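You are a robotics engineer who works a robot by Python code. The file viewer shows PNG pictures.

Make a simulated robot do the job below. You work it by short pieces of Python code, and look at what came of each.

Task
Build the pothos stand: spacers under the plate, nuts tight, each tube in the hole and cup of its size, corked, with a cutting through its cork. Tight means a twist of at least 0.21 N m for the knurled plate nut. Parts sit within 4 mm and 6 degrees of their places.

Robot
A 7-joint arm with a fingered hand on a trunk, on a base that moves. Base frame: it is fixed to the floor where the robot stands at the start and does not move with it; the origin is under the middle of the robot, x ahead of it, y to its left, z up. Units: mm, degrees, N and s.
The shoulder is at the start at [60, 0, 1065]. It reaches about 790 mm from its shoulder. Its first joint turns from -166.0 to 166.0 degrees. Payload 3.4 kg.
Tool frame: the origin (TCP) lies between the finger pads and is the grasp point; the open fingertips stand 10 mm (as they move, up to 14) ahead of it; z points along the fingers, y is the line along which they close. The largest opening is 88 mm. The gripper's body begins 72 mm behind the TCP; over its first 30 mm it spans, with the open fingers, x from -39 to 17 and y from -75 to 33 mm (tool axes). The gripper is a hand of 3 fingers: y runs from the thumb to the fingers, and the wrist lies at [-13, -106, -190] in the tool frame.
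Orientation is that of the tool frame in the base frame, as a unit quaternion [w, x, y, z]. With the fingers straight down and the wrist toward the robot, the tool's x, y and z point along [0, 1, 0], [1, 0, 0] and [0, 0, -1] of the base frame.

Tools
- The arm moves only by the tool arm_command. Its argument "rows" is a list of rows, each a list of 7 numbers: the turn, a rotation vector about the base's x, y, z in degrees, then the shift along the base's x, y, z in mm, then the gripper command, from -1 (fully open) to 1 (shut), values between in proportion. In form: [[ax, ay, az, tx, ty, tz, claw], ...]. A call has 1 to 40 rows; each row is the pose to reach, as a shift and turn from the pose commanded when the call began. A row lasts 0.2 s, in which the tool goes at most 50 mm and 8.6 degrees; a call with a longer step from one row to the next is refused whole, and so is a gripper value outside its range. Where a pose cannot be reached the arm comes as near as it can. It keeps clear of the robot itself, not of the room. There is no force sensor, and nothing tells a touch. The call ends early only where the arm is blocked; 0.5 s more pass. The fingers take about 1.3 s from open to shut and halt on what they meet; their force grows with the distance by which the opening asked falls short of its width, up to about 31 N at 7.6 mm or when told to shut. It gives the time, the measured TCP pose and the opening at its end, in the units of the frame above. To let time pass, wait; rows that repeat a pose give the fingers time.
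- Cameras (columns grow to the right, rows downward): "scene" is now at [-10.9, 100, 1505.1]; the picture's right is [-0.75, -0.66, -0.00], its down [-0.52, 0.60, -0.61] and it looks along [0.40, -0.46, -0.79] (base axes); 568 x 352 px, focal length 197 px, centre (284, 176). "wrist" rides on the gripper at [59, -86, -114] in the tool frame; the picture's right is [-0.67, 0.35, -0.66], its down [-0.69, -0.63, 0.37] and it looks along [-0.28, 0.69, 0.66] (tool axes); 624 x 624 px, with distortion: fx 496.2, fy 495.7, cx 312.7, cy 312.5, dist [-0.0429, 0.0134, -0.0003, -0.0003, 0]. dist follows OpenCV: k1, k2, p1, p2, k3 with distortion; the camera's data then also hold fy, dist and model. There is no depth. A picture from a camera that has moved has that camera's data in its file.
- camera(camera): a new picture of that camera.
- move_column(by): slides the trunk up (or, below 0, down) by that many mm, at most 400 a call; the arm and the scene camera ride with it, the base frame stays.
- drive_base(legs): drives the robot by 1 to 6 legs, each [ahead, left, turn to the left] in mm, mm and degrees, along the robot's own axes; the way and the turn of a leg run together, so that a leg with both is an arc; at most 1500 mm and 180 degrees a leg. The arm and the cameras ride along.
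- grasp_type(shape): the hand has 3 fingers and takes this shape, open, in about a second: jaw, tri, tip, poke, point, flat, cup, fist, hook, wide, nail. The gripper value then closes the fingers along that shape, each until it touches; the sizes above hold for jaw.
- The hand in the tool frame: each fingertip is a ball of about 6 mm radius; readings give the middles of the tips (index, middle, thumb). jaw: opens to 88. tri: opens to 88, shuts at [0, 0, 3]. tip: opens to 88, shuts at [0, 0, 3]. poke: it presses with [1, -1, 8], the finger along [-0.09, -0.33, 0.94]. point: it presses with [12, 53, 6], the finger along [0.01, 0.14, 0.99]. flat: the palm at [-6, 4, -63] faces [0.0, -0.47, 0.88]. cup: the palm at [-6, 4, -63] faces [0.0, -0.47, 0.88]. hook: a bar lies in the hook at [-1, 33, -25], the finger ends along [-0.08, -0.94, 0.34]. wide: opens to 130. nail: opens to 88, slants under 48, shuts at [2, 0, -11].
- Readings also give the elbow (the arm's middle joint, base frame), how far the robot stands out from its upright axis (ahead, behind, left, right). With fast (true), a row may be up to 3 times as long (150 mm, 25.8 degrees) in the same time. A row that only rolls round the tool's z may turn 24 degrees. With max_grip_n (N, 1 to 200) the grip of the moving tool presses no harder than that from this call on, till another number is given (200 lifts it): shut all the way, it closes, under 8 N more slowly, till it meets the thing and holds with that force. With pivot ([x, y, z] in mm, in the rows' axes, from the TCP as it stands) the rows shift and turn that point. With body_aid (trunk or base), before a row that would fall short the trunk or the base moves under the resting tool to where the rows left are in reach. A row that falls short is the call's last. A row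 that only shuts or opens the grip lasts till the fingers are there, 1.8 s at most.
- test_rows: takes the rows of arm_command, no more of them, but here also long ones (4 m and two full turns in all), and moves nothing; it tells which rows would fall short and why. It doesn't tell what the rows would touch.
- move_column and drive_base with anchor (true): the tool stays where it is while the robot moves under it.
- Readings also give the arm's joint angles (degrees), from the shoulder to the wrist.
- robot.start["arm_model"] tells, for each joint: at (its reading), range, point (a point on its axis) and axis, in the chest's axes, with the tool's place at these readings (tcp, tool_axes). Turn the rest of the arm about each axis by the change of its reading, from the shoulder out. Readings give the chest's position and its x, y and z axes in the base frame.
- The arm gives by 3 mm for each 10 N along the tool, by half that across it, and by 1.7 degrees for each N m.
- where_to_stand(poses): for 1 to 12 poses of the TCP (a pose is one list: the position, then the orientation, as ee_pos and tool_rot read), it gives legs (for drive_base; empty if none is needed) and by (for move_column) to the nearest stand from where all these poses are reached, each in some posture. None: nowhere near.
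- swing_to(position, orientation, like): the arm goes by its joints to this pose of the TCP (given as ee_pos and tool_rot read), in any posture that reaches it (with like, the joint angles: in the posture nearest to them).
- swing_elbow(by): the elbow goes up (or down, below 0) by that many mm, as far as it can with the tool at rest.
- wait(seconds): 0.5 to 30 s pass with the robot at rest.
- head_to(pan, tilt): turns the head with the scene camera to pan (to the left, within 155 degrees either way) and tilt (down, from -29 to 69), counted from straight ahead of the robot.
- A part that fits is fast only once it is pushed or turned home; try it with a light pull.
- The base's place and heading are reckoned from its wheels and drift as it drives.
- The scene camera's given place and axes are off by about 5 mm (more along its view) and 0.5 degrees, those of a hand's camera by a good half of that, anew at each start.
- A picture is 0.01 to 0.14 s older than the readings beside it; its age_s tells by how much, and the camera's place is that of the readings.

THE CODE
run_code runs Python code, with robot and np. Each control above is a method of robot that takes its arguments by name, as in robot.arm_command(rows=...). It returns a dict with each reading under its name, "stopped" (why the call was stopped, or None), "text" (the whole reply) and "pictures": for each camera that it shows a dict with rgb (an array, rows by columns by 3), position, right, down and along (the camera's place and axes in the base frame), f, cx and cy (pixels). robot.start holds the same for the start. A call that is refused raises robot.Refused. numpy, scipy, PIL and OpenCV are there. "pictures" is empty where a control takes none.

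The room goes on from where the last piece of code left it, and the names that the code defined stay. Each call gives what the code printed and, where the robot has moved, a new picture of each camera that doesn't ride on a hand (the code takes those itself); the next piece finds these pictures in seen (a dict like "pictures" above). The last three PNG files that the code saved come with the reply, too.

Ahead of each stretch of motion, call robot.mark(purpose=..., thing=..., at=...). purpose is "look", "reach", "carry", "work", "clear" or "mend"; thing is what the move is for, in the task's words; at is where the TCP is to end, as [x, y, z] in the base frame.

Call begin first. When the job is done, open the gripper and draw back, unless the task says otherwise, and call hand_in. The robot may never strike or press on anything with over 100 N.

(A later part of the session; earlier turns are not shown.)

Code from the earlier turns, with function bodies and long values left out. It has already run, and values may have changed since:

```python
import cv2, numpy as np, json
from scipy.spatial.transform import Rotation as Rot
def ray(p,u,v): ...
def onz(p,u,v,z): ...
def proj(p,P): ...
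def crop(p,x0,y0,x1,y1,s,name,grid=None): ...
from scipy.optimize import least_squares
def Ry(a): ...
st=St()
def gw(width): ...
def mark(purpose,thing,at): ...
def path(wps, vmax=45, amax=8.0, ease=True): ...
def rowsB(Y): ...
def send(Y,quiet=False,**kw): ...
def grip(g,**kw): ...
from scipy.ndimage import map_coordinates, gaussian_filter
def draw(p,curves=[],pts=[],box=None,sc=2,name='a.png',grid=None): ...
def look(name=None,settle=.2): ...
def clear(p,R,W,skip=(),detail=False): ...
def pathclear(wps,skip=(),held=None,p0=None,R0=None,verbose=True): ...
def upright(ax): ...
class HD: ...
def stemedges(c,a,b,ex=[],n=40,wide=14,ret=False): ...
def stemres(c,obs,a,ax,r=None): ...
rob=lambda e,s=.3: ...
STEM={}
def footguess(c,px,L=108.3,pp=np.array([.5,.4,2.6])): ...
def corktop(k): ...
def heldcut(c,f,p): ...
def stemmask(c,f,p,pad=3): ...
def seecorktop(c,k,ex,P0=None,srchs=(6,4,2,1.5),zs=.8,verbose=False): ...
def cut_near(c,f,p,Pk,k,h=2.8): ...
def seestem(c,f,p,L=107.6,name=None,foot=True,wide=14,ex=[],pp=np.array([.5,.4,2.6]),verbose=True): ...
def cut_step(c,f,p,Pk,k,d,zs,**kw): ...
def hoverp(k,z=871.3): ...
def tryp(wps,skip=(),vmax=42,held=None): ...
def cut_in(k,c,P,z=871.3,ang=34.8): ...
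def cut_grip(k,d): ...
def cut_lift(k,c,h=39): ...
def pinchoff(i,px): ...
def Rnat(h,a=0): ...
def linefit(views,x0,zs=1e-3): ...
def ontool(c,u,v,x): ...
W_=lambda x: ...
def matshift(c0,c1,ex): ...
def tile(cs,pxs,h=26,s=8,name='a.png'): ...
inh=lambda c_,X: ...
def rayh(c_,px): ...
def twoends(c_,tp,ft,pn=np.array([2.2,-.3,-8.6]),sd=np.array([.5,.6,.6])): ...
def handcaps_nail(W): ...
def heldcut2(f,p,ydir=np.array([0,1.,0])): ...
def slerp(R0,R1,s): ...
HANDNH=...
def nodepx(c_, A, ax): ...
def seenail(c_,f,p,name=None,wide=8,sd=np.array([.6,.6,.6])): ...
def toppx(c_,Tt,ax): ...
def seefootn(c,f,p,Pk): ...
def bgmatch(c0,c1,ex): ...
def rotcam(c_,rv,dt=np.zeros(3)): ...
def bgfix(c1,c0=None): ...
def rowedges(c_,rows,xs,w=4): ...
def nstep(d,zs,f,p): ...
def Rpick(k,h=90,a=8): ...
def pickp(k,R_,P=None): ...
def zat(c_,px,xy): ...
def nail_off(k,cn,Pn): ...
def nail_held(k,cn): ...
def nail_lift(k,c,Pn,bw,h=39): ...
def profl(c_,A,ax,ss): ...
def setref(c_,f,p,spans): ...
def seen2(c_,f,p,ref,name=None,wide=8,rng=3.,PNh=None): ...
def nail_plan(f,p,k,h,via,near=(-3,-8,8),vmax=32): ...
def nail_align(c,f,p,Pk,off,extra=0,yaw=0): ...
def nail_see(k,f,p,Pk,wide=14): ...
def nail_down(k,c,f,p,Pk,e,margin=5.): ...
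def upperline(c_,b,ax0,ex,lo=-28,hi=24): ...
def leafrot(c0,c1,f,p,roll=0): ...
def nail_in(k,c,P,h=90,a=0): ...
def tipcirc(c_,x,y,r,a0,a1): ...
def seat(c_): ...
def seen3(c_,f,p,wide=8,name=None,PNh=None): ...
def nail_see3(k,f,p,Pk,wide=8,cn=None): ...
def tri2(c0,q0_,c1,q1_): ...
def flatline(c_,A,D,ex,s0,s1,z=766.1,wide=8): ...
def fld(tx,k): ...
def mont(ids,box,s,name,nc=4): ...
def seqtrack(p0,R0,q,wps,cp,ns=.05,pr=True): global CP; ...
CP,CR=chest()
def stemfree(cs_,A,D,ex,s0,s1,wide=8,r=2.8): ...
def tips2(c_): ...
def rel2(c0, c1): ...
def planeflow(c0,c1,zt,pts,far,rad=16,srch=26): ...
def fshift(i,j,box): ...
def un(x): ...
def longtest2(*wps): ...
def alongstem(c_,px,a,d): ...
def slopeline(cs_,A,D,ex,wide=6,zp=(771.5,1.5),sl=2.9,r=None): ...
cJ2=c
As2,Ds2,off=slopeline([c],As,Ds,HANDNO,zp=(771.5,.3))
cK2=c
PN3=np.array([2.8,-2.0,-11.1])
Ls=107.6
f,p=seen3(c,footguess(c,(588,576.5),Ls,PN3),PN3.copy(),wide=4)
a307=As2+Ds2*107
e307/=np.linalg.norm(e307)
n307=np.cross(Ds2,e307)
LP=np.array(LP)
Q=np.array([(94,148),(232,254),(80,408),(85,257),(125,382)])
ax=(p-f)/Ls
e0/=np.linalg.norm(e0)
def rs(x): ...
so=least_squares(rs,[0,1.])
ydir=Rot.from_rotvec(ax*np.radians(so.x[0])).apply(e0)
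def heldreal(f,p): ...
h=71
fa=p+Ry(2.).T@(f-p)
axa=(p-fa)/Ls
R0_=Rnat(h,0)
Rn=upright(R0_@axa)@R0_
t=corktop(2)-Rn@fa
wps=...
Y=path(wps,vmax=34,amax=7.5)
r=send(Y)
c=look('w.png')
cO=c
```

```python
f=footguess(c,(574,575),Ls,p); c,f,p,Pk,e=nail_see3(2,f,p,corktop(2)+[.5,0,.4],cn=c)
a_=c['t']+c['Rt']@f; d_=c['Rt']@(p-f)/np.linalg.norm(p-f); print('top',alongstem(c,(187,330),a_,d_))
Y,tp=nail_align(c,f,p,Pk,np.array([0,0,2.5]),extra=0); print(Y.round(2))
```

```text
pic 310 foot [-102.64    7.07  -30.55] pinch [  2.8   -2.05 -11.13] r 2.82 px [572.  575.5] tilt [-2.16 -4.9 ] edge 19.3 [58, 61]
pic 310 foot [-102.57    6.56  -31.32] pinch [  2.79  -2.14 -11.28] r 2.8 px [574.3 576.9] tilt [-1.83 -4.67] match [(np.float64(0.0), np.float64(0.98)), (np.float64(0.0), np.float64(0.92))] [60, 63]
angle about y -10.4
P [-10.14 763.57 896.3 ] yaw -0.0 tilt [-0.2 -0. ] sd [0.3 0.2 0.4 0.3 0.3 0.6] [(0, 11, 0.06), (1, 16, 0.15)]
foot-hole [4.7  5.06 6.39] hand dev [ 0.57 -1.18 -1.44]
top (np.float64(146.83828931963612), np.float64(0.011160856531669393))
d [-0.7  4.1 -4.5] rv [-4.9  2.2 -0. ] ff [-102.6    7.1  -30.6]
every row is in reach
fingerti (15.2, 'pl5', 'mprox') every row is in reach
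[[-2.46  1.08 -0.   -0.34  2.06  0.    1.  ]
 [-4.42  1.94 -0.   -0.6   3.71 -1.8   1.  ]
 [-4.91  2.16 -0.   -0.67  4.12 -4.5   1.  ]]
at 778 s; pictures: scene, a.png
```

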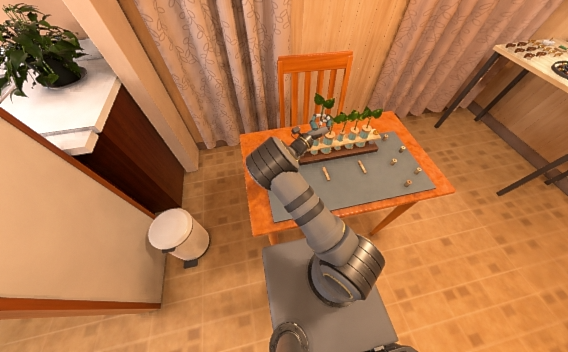

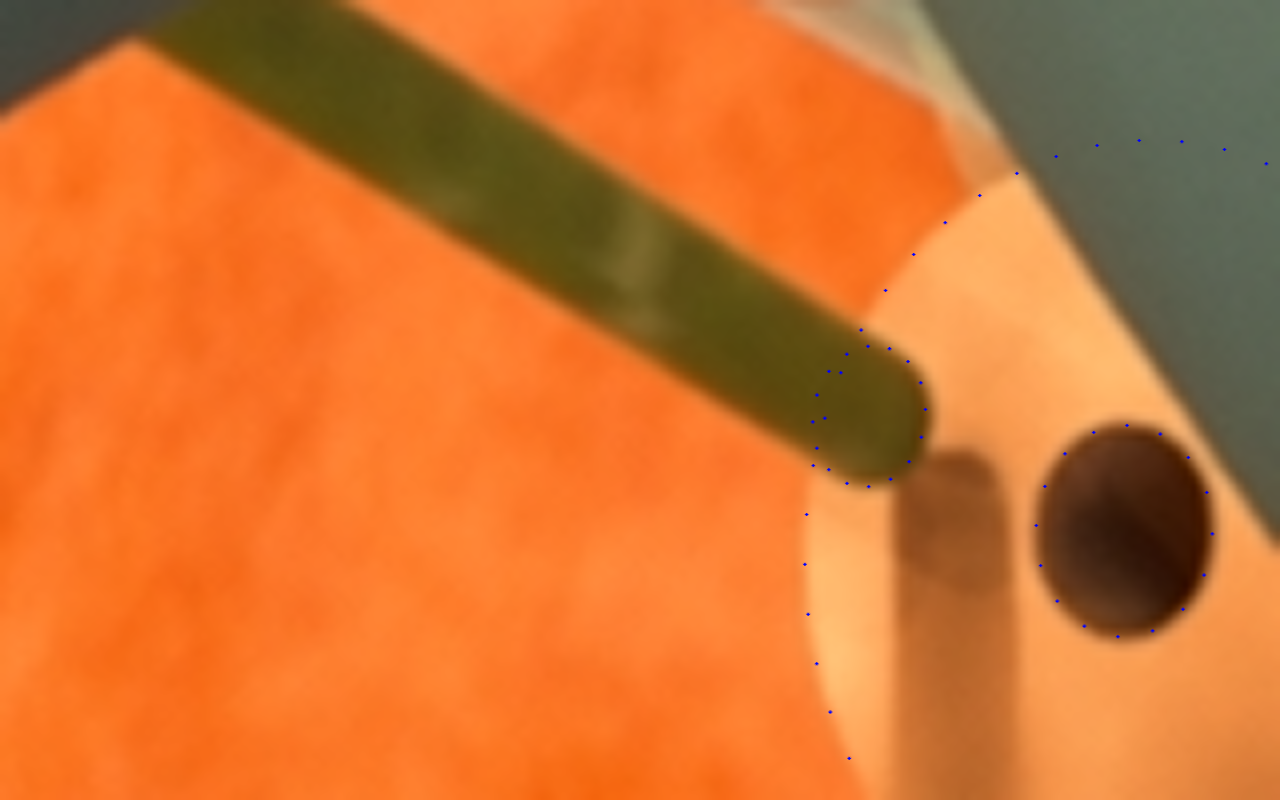

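```python
r=send(Y); c,f,p,Pk,e=nail_see3(2,f,p,Pk); seat(c)
```

```text
t 779.1 p [  -5.6  776.2 1006.5] dp [-0.5  1.2 -0.4] dR [ 0.17  0.02 -0.38] w 2.7 q [-36.  54. -35. 104.  81. -62.  80.] stop None
pic 311 foot [-102.54    7.02  -31.23] pinch [  2.79  -2.11 -11.22] r 2.81 px [573.9 575.4] tilt [-0.03  0.16] edge 6.5 [58, 61]
pic 311 foot [-102.66    6.82  -31.57] pinch [  2.65  -2.19 -11.39] r 2.81 px [575.2 576.2] tilt [0.05 0.23] match [(np.float64(0.0), np.float64(0.95)), (np.float64(0.0), np.float64(0.83))] [58, 63]
angle about y -10.71
P [ -9.48 764.37 896.58] yaw -0.0 tilt [-0.3 -0.2] sd [0.2 0.2 0.3 0.3 0.3 0.6] [(0, 20, 0.1), (1, 9, 0.13)]
foot-hole [-1.18  0.77  3.64] hand dev [0.07 0.76 0.02]
311 thumb [303.7 431.8] index [315.5 389.4] off -0.45 px dist thumb,index 22.8 -19.3
at 779 s; pictures: scene, w.png, a.png
```

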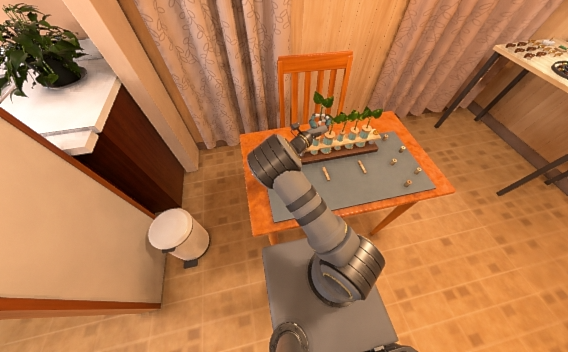

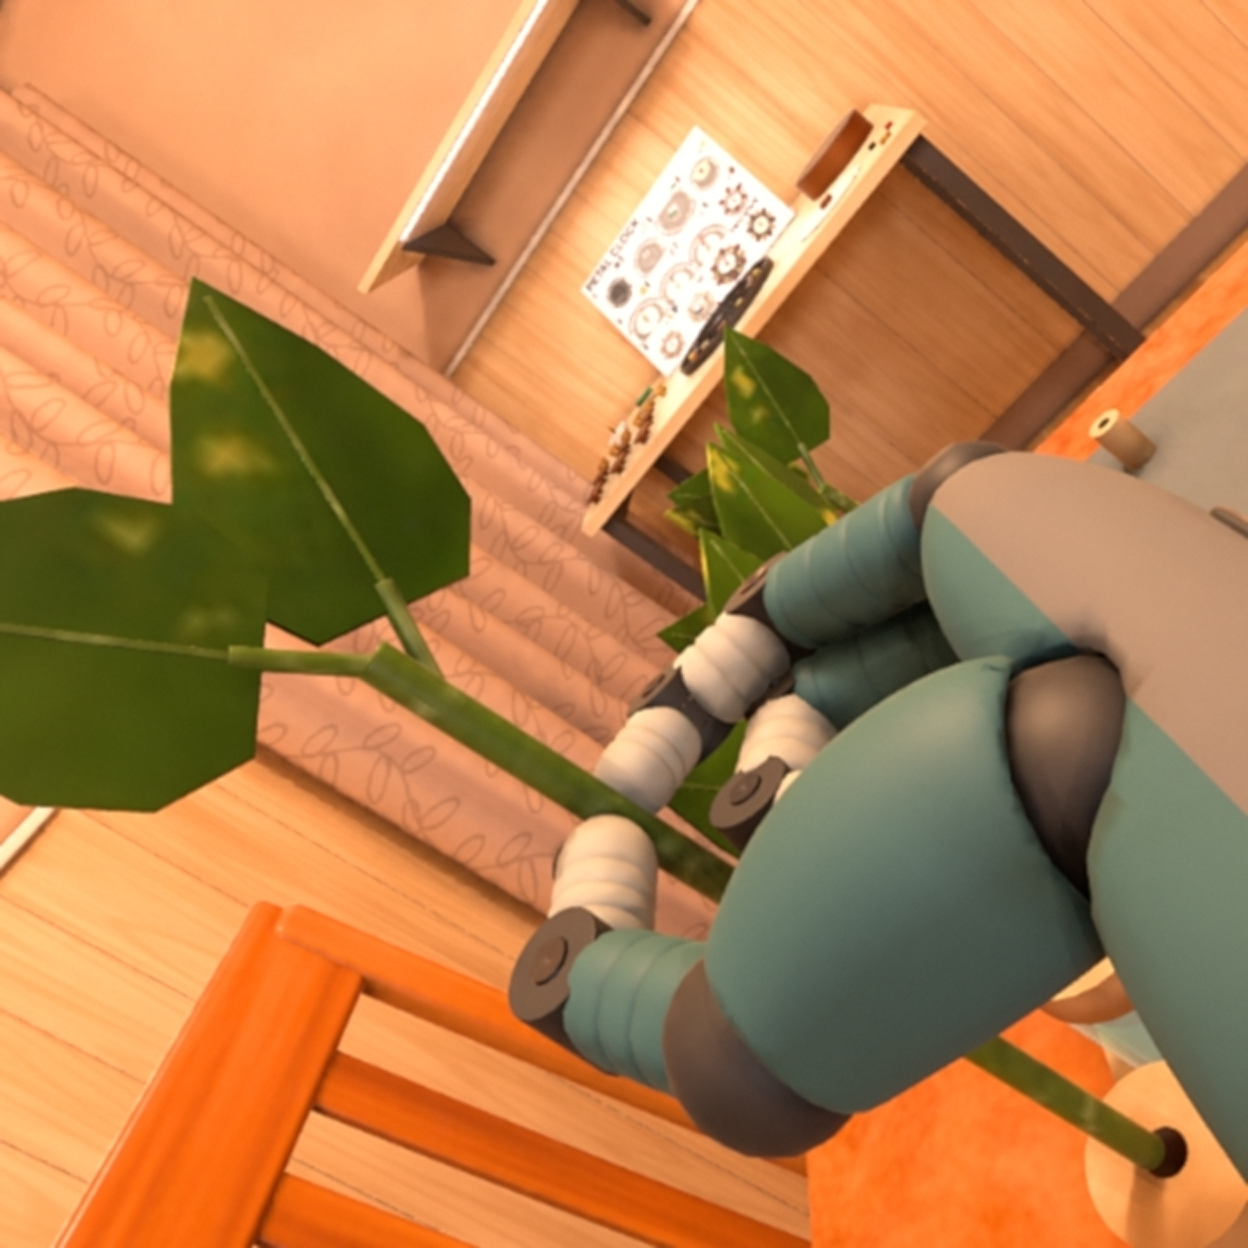

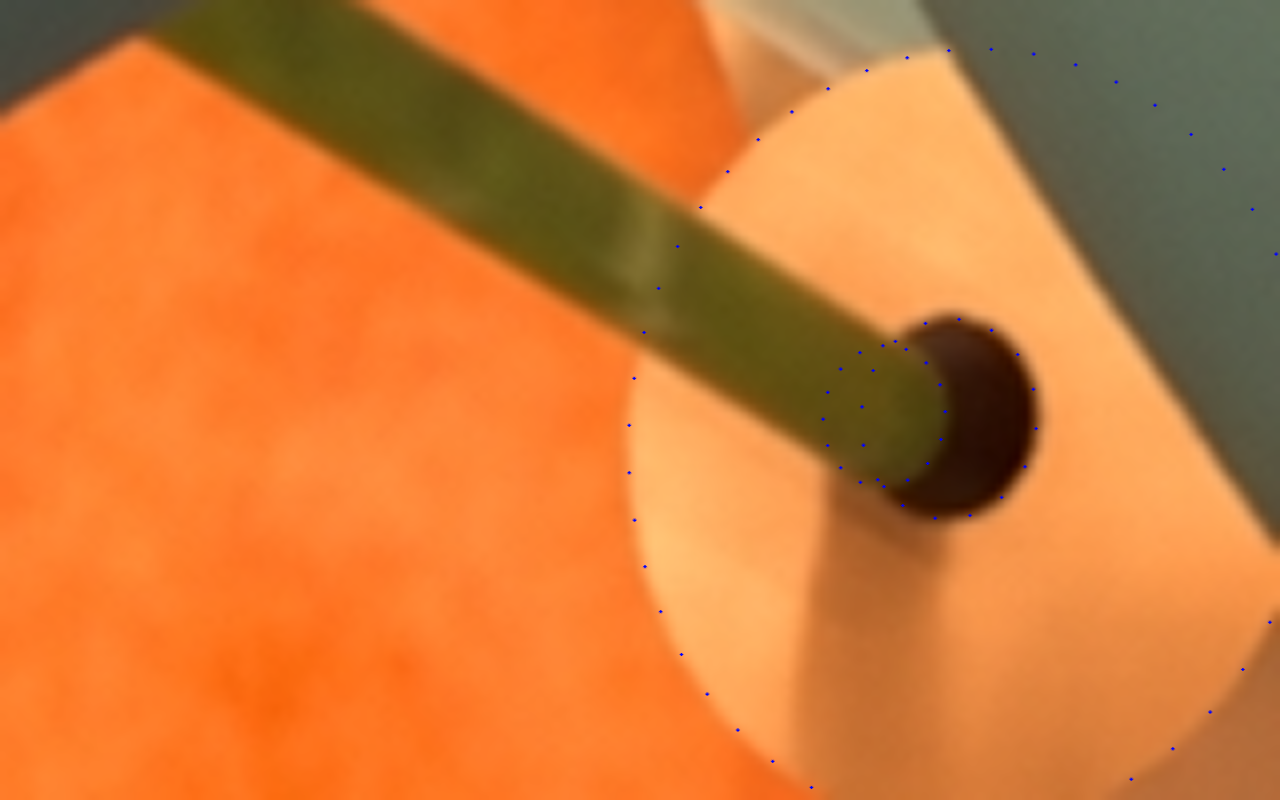

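```python
cP=c
def shadowline(c_,ys,x0,x1):
    I=c_['rgb'][...,0].astype(float); out=[]
    for y in ys:
        xs=np.arange(x0,x1,.1); v=map_coordinates(I,[np.full(len(xs),y),xs],order=1); g=np.gradient(gaussian_filter(v,5)); out.append((xs[g.argmin()],xs[g.argmax()],y))
    return np.array(out)
s311=shadowline(cP,range(594,614,2),558,588); s310=shadowline(cO,range(600,623,2),570,592.5); print(s311.round(1)); print(s310.round(1))
Pk310=np.array([-10.14,763.57,896.3]); Pk311=Pk.copy()
PN4=np.array([2.8,-2.07,-11.15]); fpx={310:(572.0,575.5),311:(573.9,575.4)}
def shres(x):
    L_,lx,ly=x; out=[]
    for c_,P_,s_ in ((cO,Pk310,s310),(cP,Pk311,s311)):
        f_=footguess(c_,fpx[c_['i']],L_,PN4); A_=c_['t']+c_['Rt']@f_; ax_=c_['Rt']@(PN4-f_)/L_; sh=lambda X:X+np.array([lx,ly,-1.])*(X[2]-P_[2])
        S0,S1=sh(A_),sh(A_+ax_*10); d_=(S1-S0)/np.linalg.norm(S1-S0); n_=np.array([-d_[1],d_[0],0])
        for xa,xb,y in s_: out.append(((onz(c_,xa,y,P_[2])+onz(c_,xb,y,P_[2]))/2-S0)@n_/.2)
        if c_ is cO: out.append(((onz(c_,582.5,580,P_[2])-S0)@d_+2.8)/.2)
    return np.array(out)
so=least_squares(shres,[108,0,-.7]); print(so.x.round(3),np.abs(so.fun).max().round(2),np.sqrt(np.diag(np.linalg.inv(so.jac.T@so.jac))).round(2))
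for L_ in (107.6,109,110.5,so.x[0]):
    f_=footguess(cP,fpx[311],L_,PN4); print(round(L_,1),f_.round(1),(cP['t']+cP['Rt']@f_-Pk311).round(2),np.degrees((cP['Rt']@(PN4-f_)/L_)[:2]).round(2))
```

```text
[[565.4 581.8 594. ]
 [564.7 581.2 596. ]
 [564.6 581.  598. ]
 [564.5 580.8 600. ]
 [564.3 581.4 602. ]
 [563.9 580.7 604. ]
 [563.5 581.3 606. ]
 [562.8 580.6 608. ]
 [562.7 581.4 610. ]
 [562.6 580.8 612. ]]
[[575.4 590.6 600. ]
 [575.4 590.7 602. ]
 [575.5 590.9 604. ]
 [575.4 590.9 606. ]
 [575.4 590.8 608. ]
 [575.4 590.7 610. ]
 [575.3 590.6 612. ]
 [575.4 590.6 614. ]
 [575.2 590.5 616. ]
 [575.3 590.6 618. ]
 [575.1 590.5 620. ]
 [575.  591.1 622. ]]
[108.993  -0.261   0.217] 2.63 [0.2  0.01 0.01]
107.6 [-102.5    7.   -31.2] [-1.18  0.77  3.65] [-0.01  0.19]
109 [-104.     7.8  -30.5] [-0.2   1.49  2.26] [-0.52 -0.19]
110.5 [-105.6    8.7  -29.7] [0.83 2.25 0.78] [-1.04 -0.58]
109.0 [-104.     7.8  -30.5] [-0.21  1.48  2.27] [-0.51 -0.19]
at 779 s; pictures: none, as the robot has not moved
```

```python
Ls=109.; p=PN4.copy(); f=footguess(cP,fpx[311],Ls,p); ref=setref(cP,f,p,[(2,32),(114,142)])
r=send(np.array([[0,0,0,.2,-1.6,-.6,1.],[0,0,0,.2,-1.6,-1.4,1.]])); c,f,p,Pk,e=nail_see3(2,f,p,Pk,wide=4); seat(c)
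```

```text
t 780.0 p [  -5.6  773.9 1003.9] dp [-0.7  0.6 -1.6] dR [ 0.17  0.09 -0.3 ] w 2.7 q [-36.  54. -35. 104.  81. -62.  81.] stop None
pic 312 foot [-103.83    6.72  -32.07] pinch [  2.8   -2.12 -11.24] r 2.81 px [578.5 578.3] tilt [0.31 0.4 ] edge 20.4 [58, 62]
pic 312 foot [-103.96    7.8   -30.47] pinch [  2.88  -2.17 -11.29] r 2.82 px [573.8 575.4] tilt [-0.54 -0.23] match [(np.float64(0.0), np.float64(0.97)), (np.float64(0.0), np.float64(0.99))] [59, 63]
angle about y -11.02
P [-10.54 763.72 896.16] yaw -0.0 tilt [0.  0.1] sd [0.2 0.2 0.3 0.3 0.3 0.6] [(0, 23, 0.08), (1, 3, 0.25)]
foot-hole [-0.57 -0.82 -0.47] hand dev [ 0.07  0.6  -1.72]
312 thumb [303.7 431.8] index [315.5 389.4] off -0.45 px dist thumb,index 22.8 -19.3
at 780 s; pictures: scene, w.png, a.png
```

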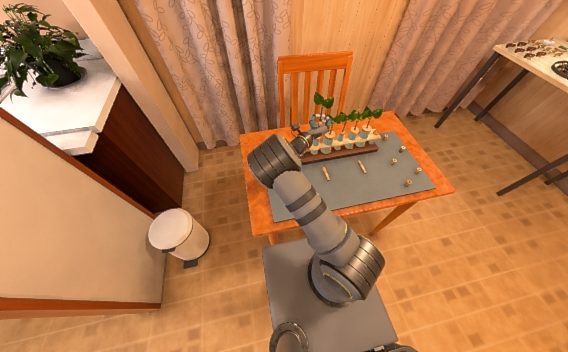

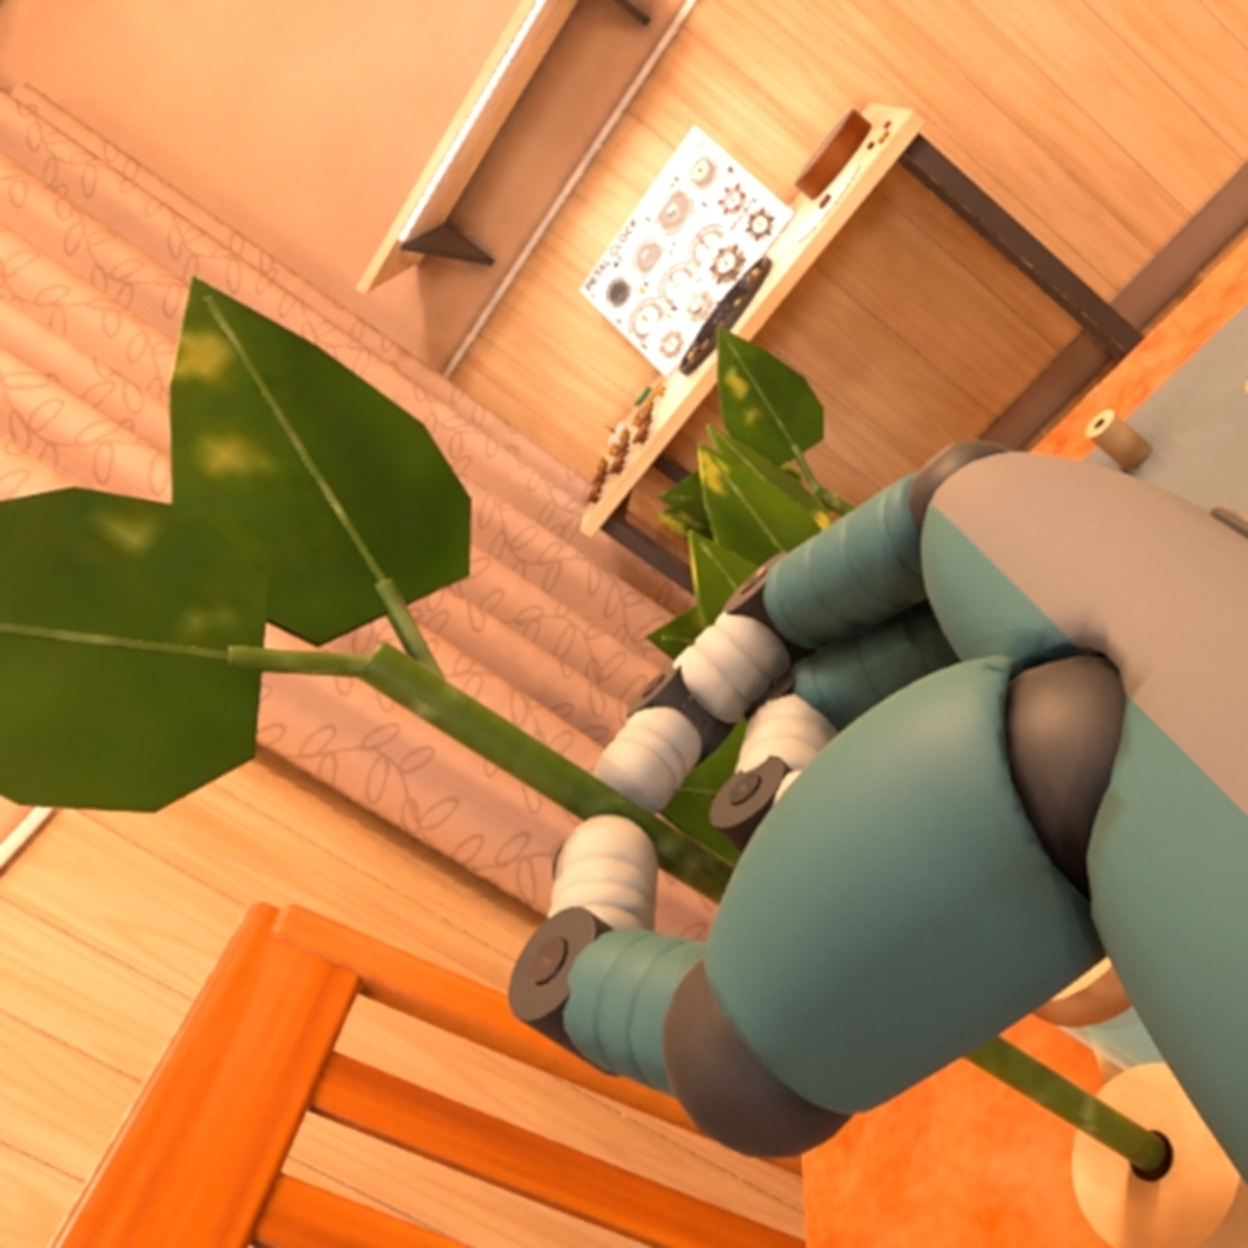

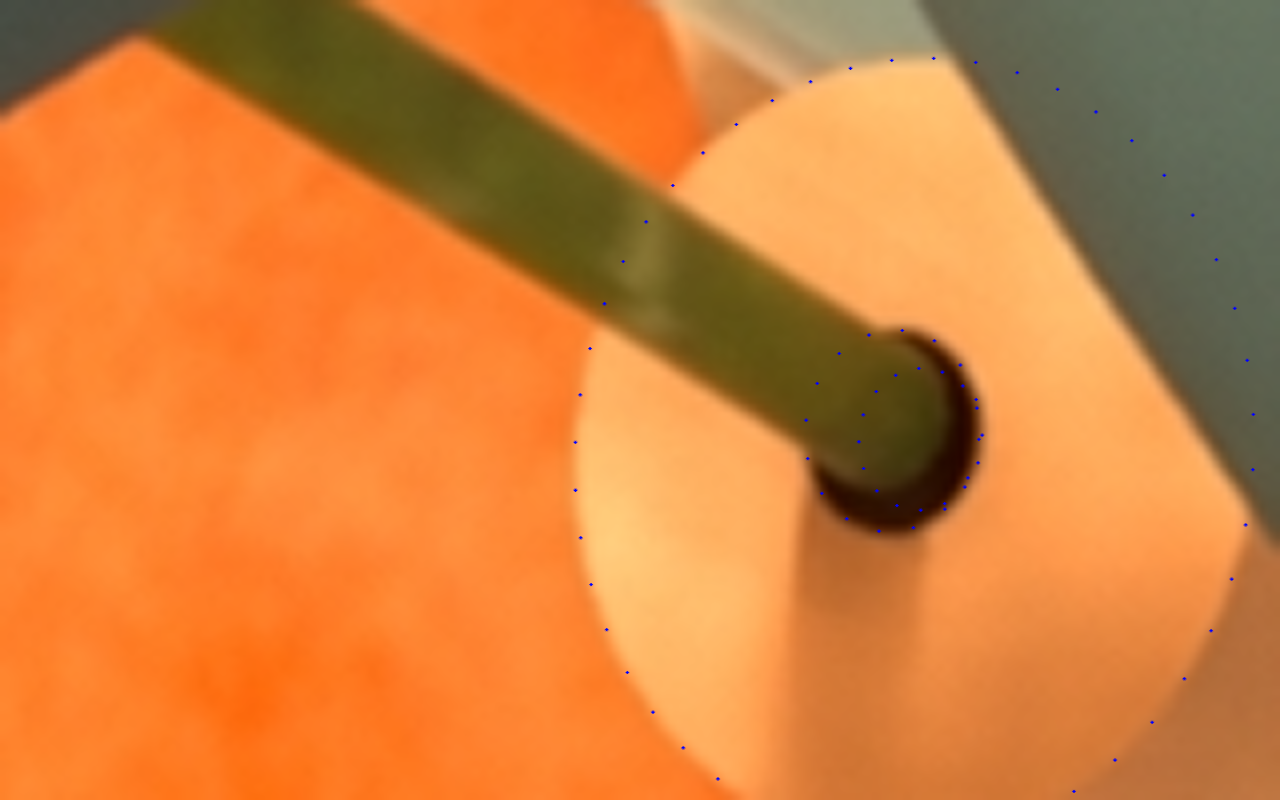

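```python
p=PN4.copy(); f=footguess(c,fpx[311],Ls,p); e=c['t']+c['Rt']@f-Pk; print(e.round(2),(onz(c,464+878/8-.5,524+409/8-.5,Pk[2])-onz(c,464+895/8-.5,524+431/8-.5,Pk[2])).round(2))
r=send(np.array([[0,0,0,-.8,-.3,-.7,1.],[0,0,0,-.8,-.3,-4.,1.]])); c=look('w.png'); cQ=c
f2,p2_=seen2(c,f,p,ref,wide=3); seat(c)
Pk,Rk=seecorktop(c,2,HANDNH+[stemmask(c,f2,p2_)],Pk,verbose=True,zs=.4); e=c['t']+c['Rt']@f2-Pk; print('foot-hole',e.round(2))
crop(c,464,524,624,624,8,'a.png')
```

```text
[ 0.99  0.33 -0.45] [1.14 0.36 0.  ]
t 780.7 p [  -6.4  773.3 1001.6] dp [-0.7  0.3  0.1] dR [ 0.17  0.09 -0.3 ] w 2.7 q [-36.  54. -35. 104.  81. -62.  81.] stop None
pic 313 foot [-104.07    8.06  -30.13] pinch [  2.79  -2.09 -11.2 ] r 2.84 px [572.9 574.8] tilt [-0.72 -0.3 ] match [(np.float64(0.0), np.float64(0.81)), (np.float64(0.0), np.float64(0.98))] [55, 60]
313 thumb [303.7 431.8] index [315.5 389.4] off -0.46 px dist thumb,index 22.9 -19.2
P [-10.34 763.2  896.37] yaw 0.0 tilt [-0.2  0.1] sd [0.2 0.2 0.3 0.3 0.3 0.6] [(0, 29, 0.06), (1, 2, 0.22), (3, 1, 0.3)]
foot-hole [ 0.11  0.25 -3.12]
at 781 s; pictures: scene, w.png, a.png
```

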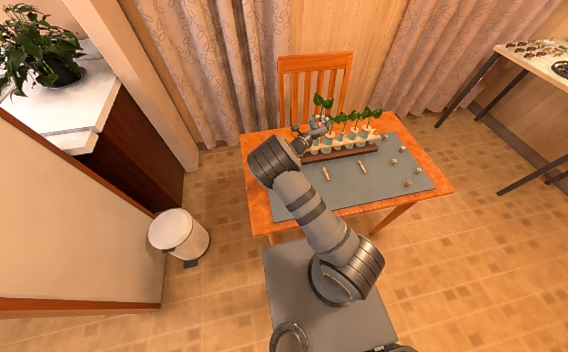

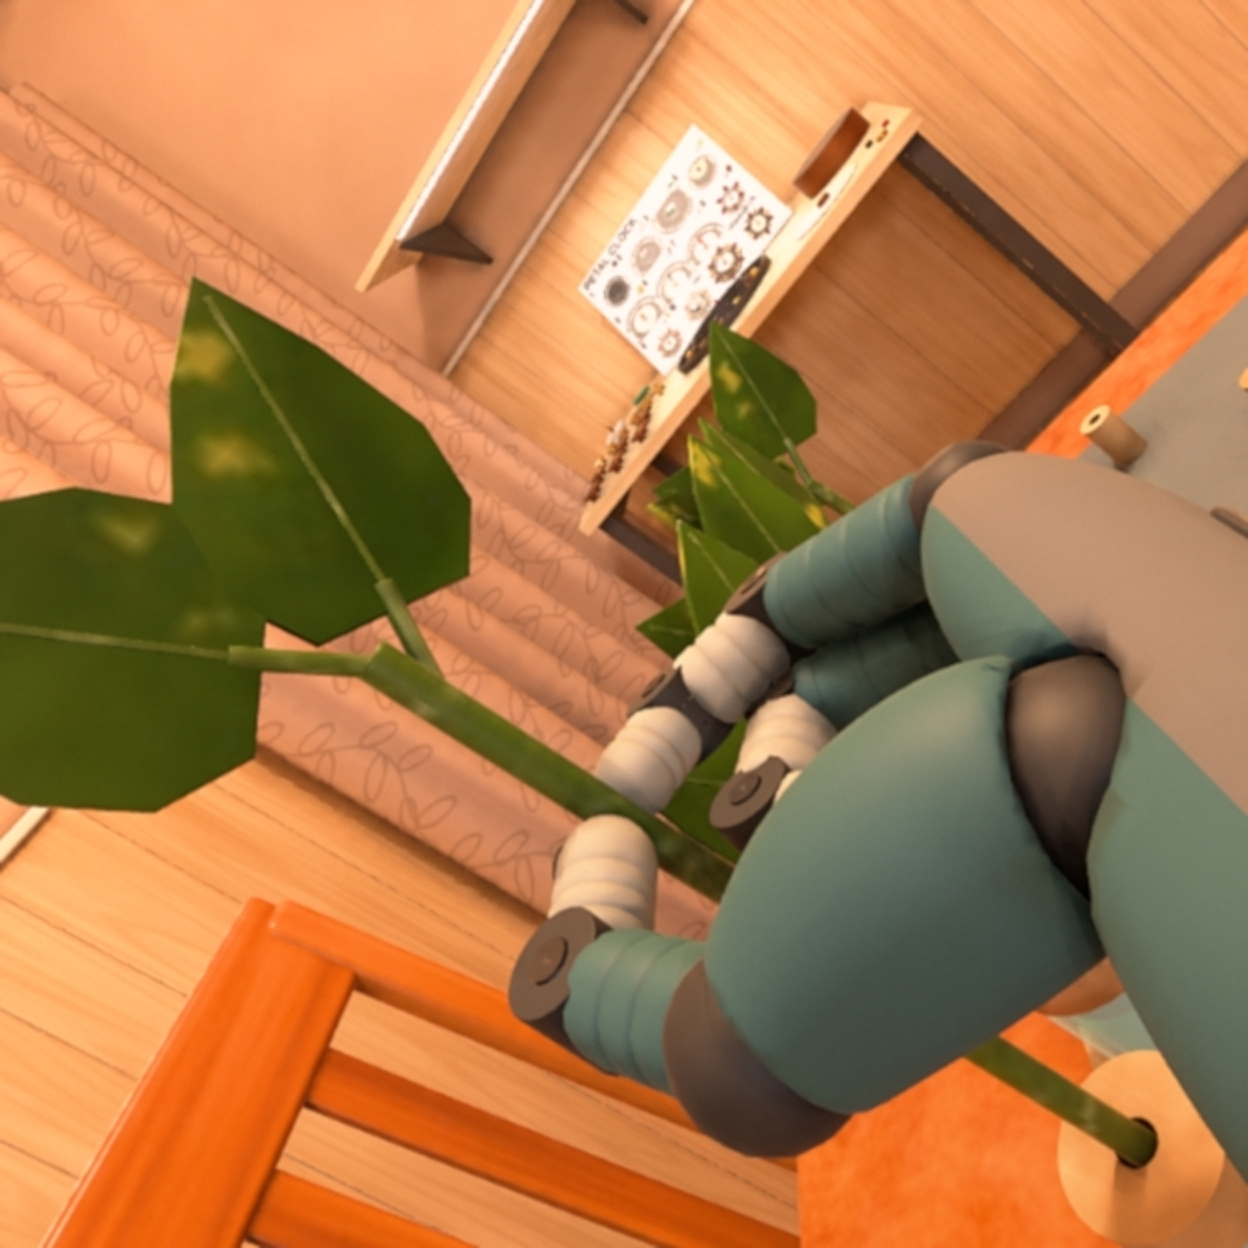

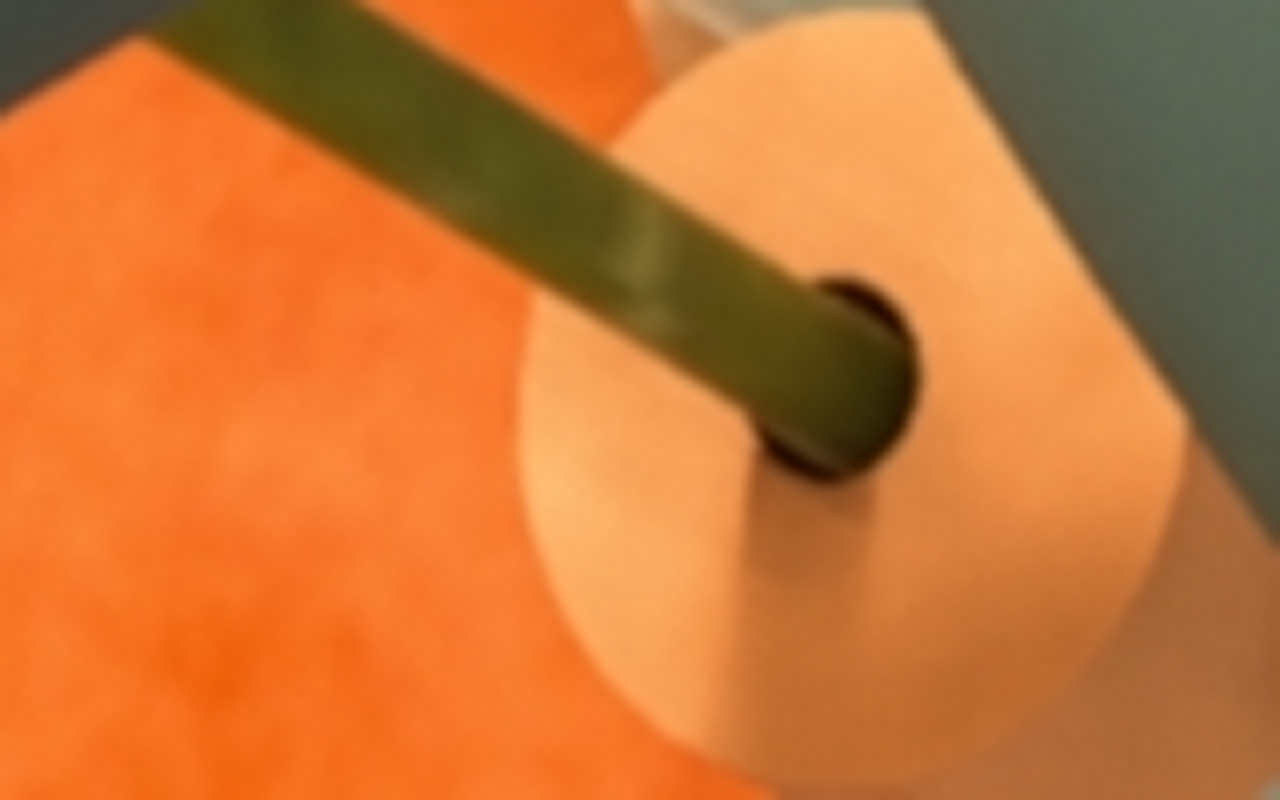

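```python
rows,ok=nail_down(2,c,f,p,Pk,e,margin=6.); print(rows.round(1))
if ok:
    mark('work','last cutting through its cork',st.p+rows[-1,3:6])
    r=send(rows); c=look('w.png'); cR=c; seat(c); q0,q1,axw=leafrot(cQ,c,f,p,roll=-7)
```

```text
depth 81.0 dxy [1.2  0.28] (6.1, 'k2', 'mmid') (6.1, 'k2', 'mmid')
hand (12.0, 'pl5', 'itip', [-5.0, 773.0, 958.0]) | held (14.5, 'pl5', [-5.0, 773.0, 924.0])
every row is in reach
fingerti
[[  0.    0.    0.    0.2   0.1  -3.9   1. ]
 [  0.    0.    0.    0.5   0.1 -14.    1. ]
 [  0.    0.    0.    0.7   0.2 -28.    1. ]
 [  0.    0.    0.    1.    0.2 -42.8   1. ]
 [  0.    0.    0.    1.2   0.3 -56.9   1. ]
 [  0.    0.    0.    1.2   0.3 -68.5   1. ]
 [  0.    0.    0.    1.2   0.3 -77.9   1. ]]
t 782.6 p [ -3.7 774.6 923. ] dp [ 0.8  1.3 -0.7] dR [ 0.42  0.03 -0.41] w 1.9 q [-32.  68. -30.  96.  83. -65.  87.] stop None
314 thumb [303.4 429.1] index [315.7 387.2] off -0.69 px dist thumb,index 21.4 -20.3
rot in hand [ 5.57  0.81  3.18 -0.1  -1.02 -0.02] sd [0.86 0.47 0.24 0.09 0.46 0.38] n 14 res 1.02 world tilt [ 1.17 -2.09]
at 783 s; pictures: scene, w.png
```

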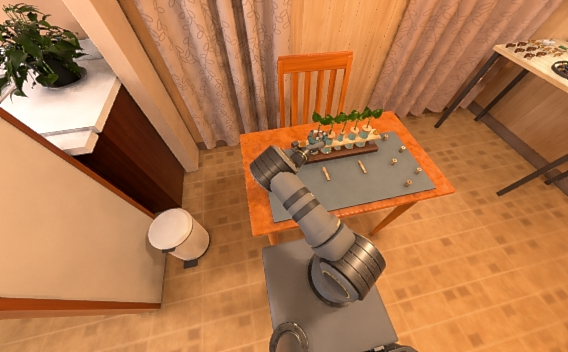

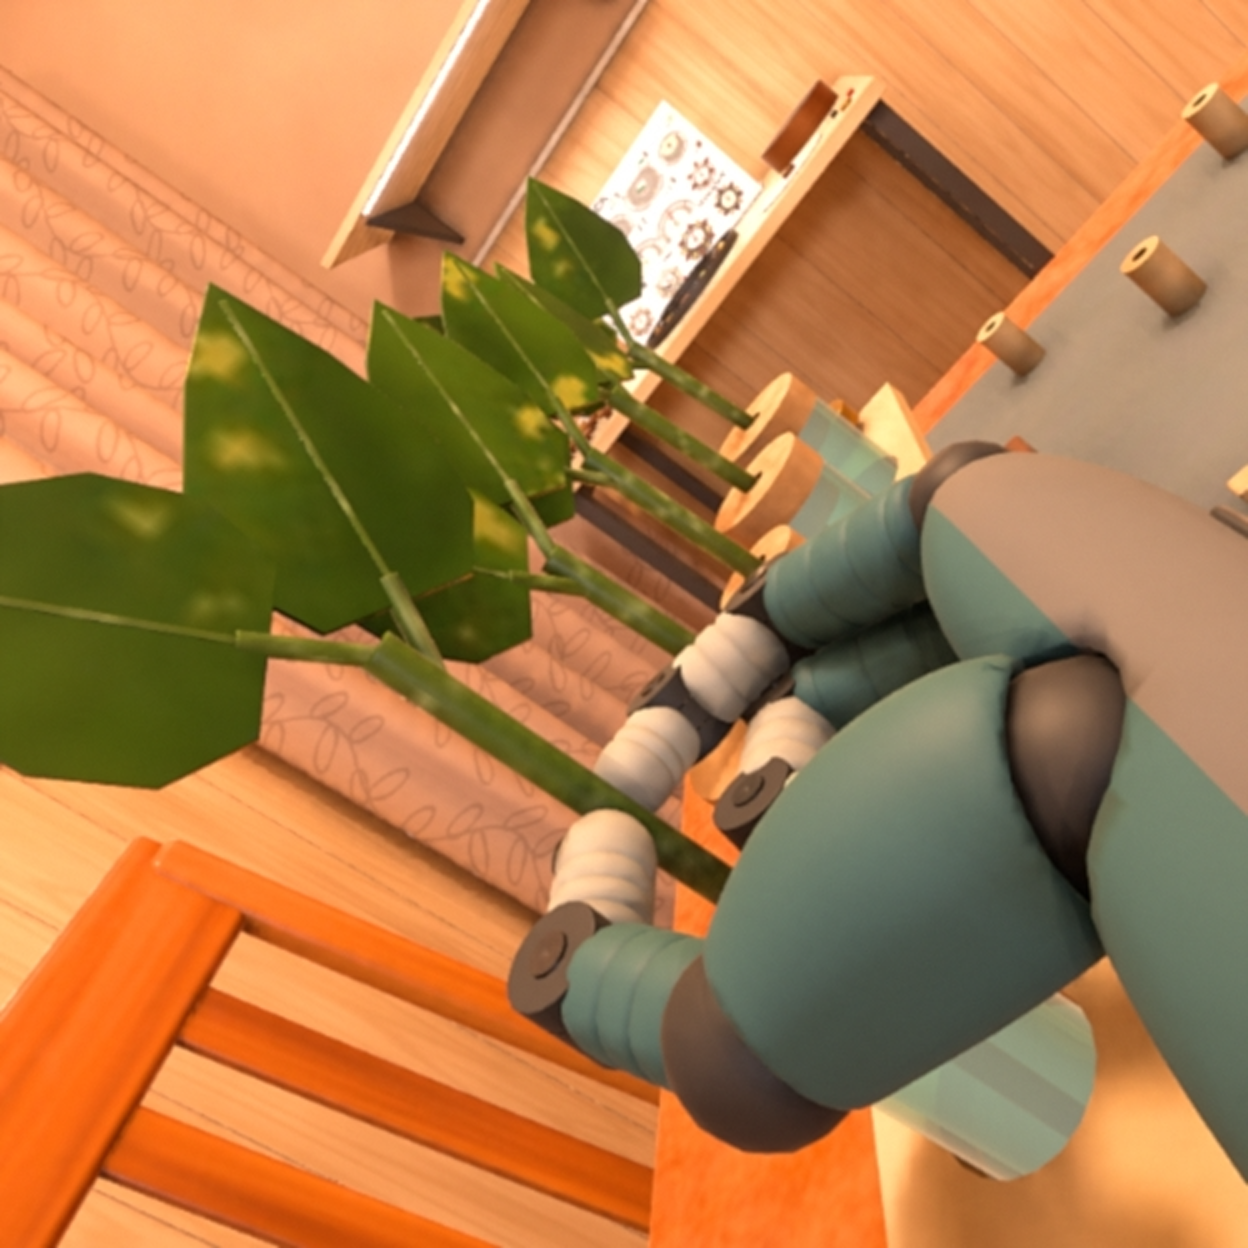

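```python
def corner(c_,px,w=5):
    g=(c_['rgb'][...,0].astype(np.float32)); q=cv2.cornerSubPix(g,np.float32([[px]]),(w,w),(-1,-1),(3,40,.01)); return q[0,0]
P0=[(96,138.5),(235,249),(235,287),(159,322),(132,311),(128,379),(79,406),(86,251),(115,327),(192,290),(193,321),(104,180),(116,227),(66,267)]
P1=[(105,141),None,None,(162,316),(137,303),(130,370),(80,394),(91,246),(118,319),(194,287),(193,317),(108,177),(121,223),(70,258)]
ax=(p-f)/Ls; e1=ydir-ax*(ydir@ax); e1/=np.linalg.norm(e1); nrm=np.cross(ax,e1); X=[];Q=[]
g0=cQ['rgb'].astype(np.float32); g1=cR['rgb'].astype(np.float32)
for a,b in zip(P0,P1):
    if b is None: continue
    x,y=int(a[0]),int(a[1]); u,v=int(b[0]),int(b[1]); m=cv2.matchTemplate(g1[v-13:v+14,u-13:u+14],g0[y-8:y+9,x-8:x+9],cv2.TM_CCOEFF_NORMED); k=np.unravel_index(m.argmax(),m.shape)
    if min(k)==0 or max(k)==10 or m.max()<.75: print('skip',a,m.max()); continue
    sub=lambda a,b,c_:.5*(a-c_)/(a-2*b+c_); q=(u+k[1]-5+sub(*m[k[0],k[1]-1:k[1]+2]),v+k[0]-5+sub(*m[k[0]-1:k[0]+2,k[1]])); o,d=rayh(cQ,(x,y)); X.append(o+d*((p-o)@nrm)/(d@nrm)); Q.append(q)
X=np.array(X);Q=np.array(Q)
Aw=c['t']+c['Rt']@p; obsU=stemedges(c,Aw-c['Rt']@ax*30,Aw+c['Rt']@ax*26,HANDNH,n=60,wide=8)
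def res(x):
    Rr=Rot.from_rotvec(np.radians(x[:3])); return np.r_[(proj(c,c['t']+(p+x[3:]+Rr.apply(X-p))@c['Rt'].T)-Q).ravel()/.4,rob(stemres(c,obsU,c['t']+c['Rt']@(p+x[3:]),c['Rt']@Rr.apply(ax),2.82))*.3,x[3:]/.5]
so=least_squares(res,np.zeros(6),loss='cauchy'); axn=c['Rt']@Rot.from_rotvec(np.radians(so.x[:3])).apply(ax); print(len(X),so.x.round(2),np.sqrt(np.diag(np.linalg.inv(so.jac.T@so.jac))).round(2),(np.median(np.abs(so.fun[:2*len(X)]))*.4).round(2),'tilt',np.degrees(axn[:2]).round(2))
pw=c['t']+c['Rt']@(p+so.x[3:]); print('at cork top',(pw-axn*(pw[2]-Pk[2])-Pk).round(2),'foot',(pw-axn*Ls-Pk).round(1))
draw(c,[np.linspace(pw-axn*Ls,pw-axn*50,30),np.linspace(Pk-[0,0,80],Pk-[0,0,20],12)],box=(424,474,574,604),sc=8,name='a.png')
```

```text
skip (128, 379) 0.80316174
skip (193, 321) 0.12276693
10 [ 3.25 -0.33  2.5   0.13  0.2  -0.07] [0.52 0.29 0.14 0.11 0.27 0.4 ] 0.28 tilt [ 1.29 -0.75]
at cork top [0.82 0.66 0.01] foot [ -1.    1.7 -81.5]
at 783 s; pictures: a.png
```

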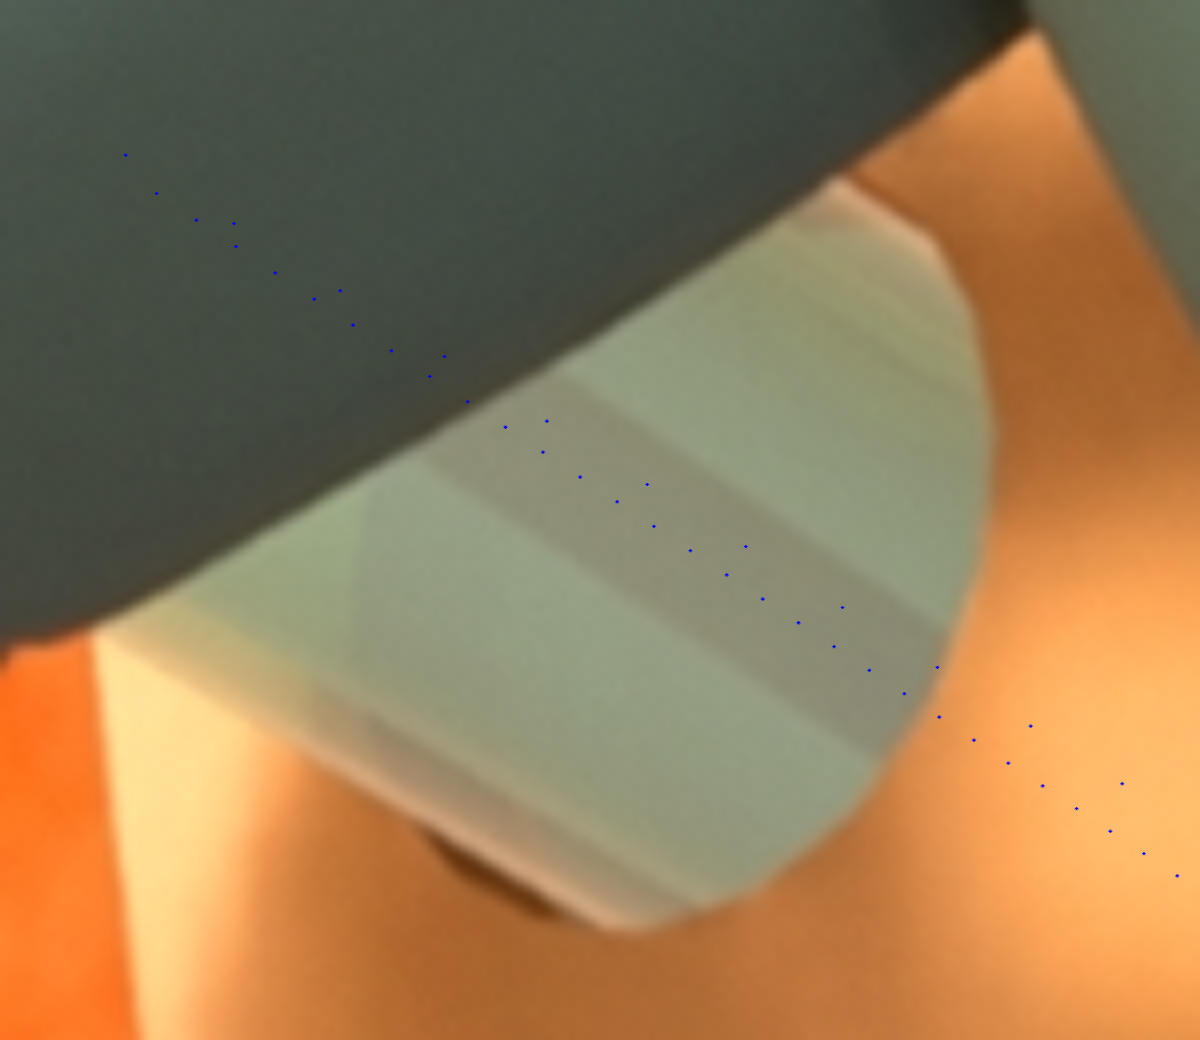

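```python
mark('clear','last cutting',st.p)
r=grip(gw(17)); c=look('w.png'); cS=c
```

```text
t 784.0 p [ -4.  774.7 923.1] dp [ 0.5  1.4 -0.6] dR [ 0.18  0.   -0.23] w 17.3 q [-32.  68. -30.  96.  83. -65.  87.] stop None
at 784 s; pictures: scene, w.png
```

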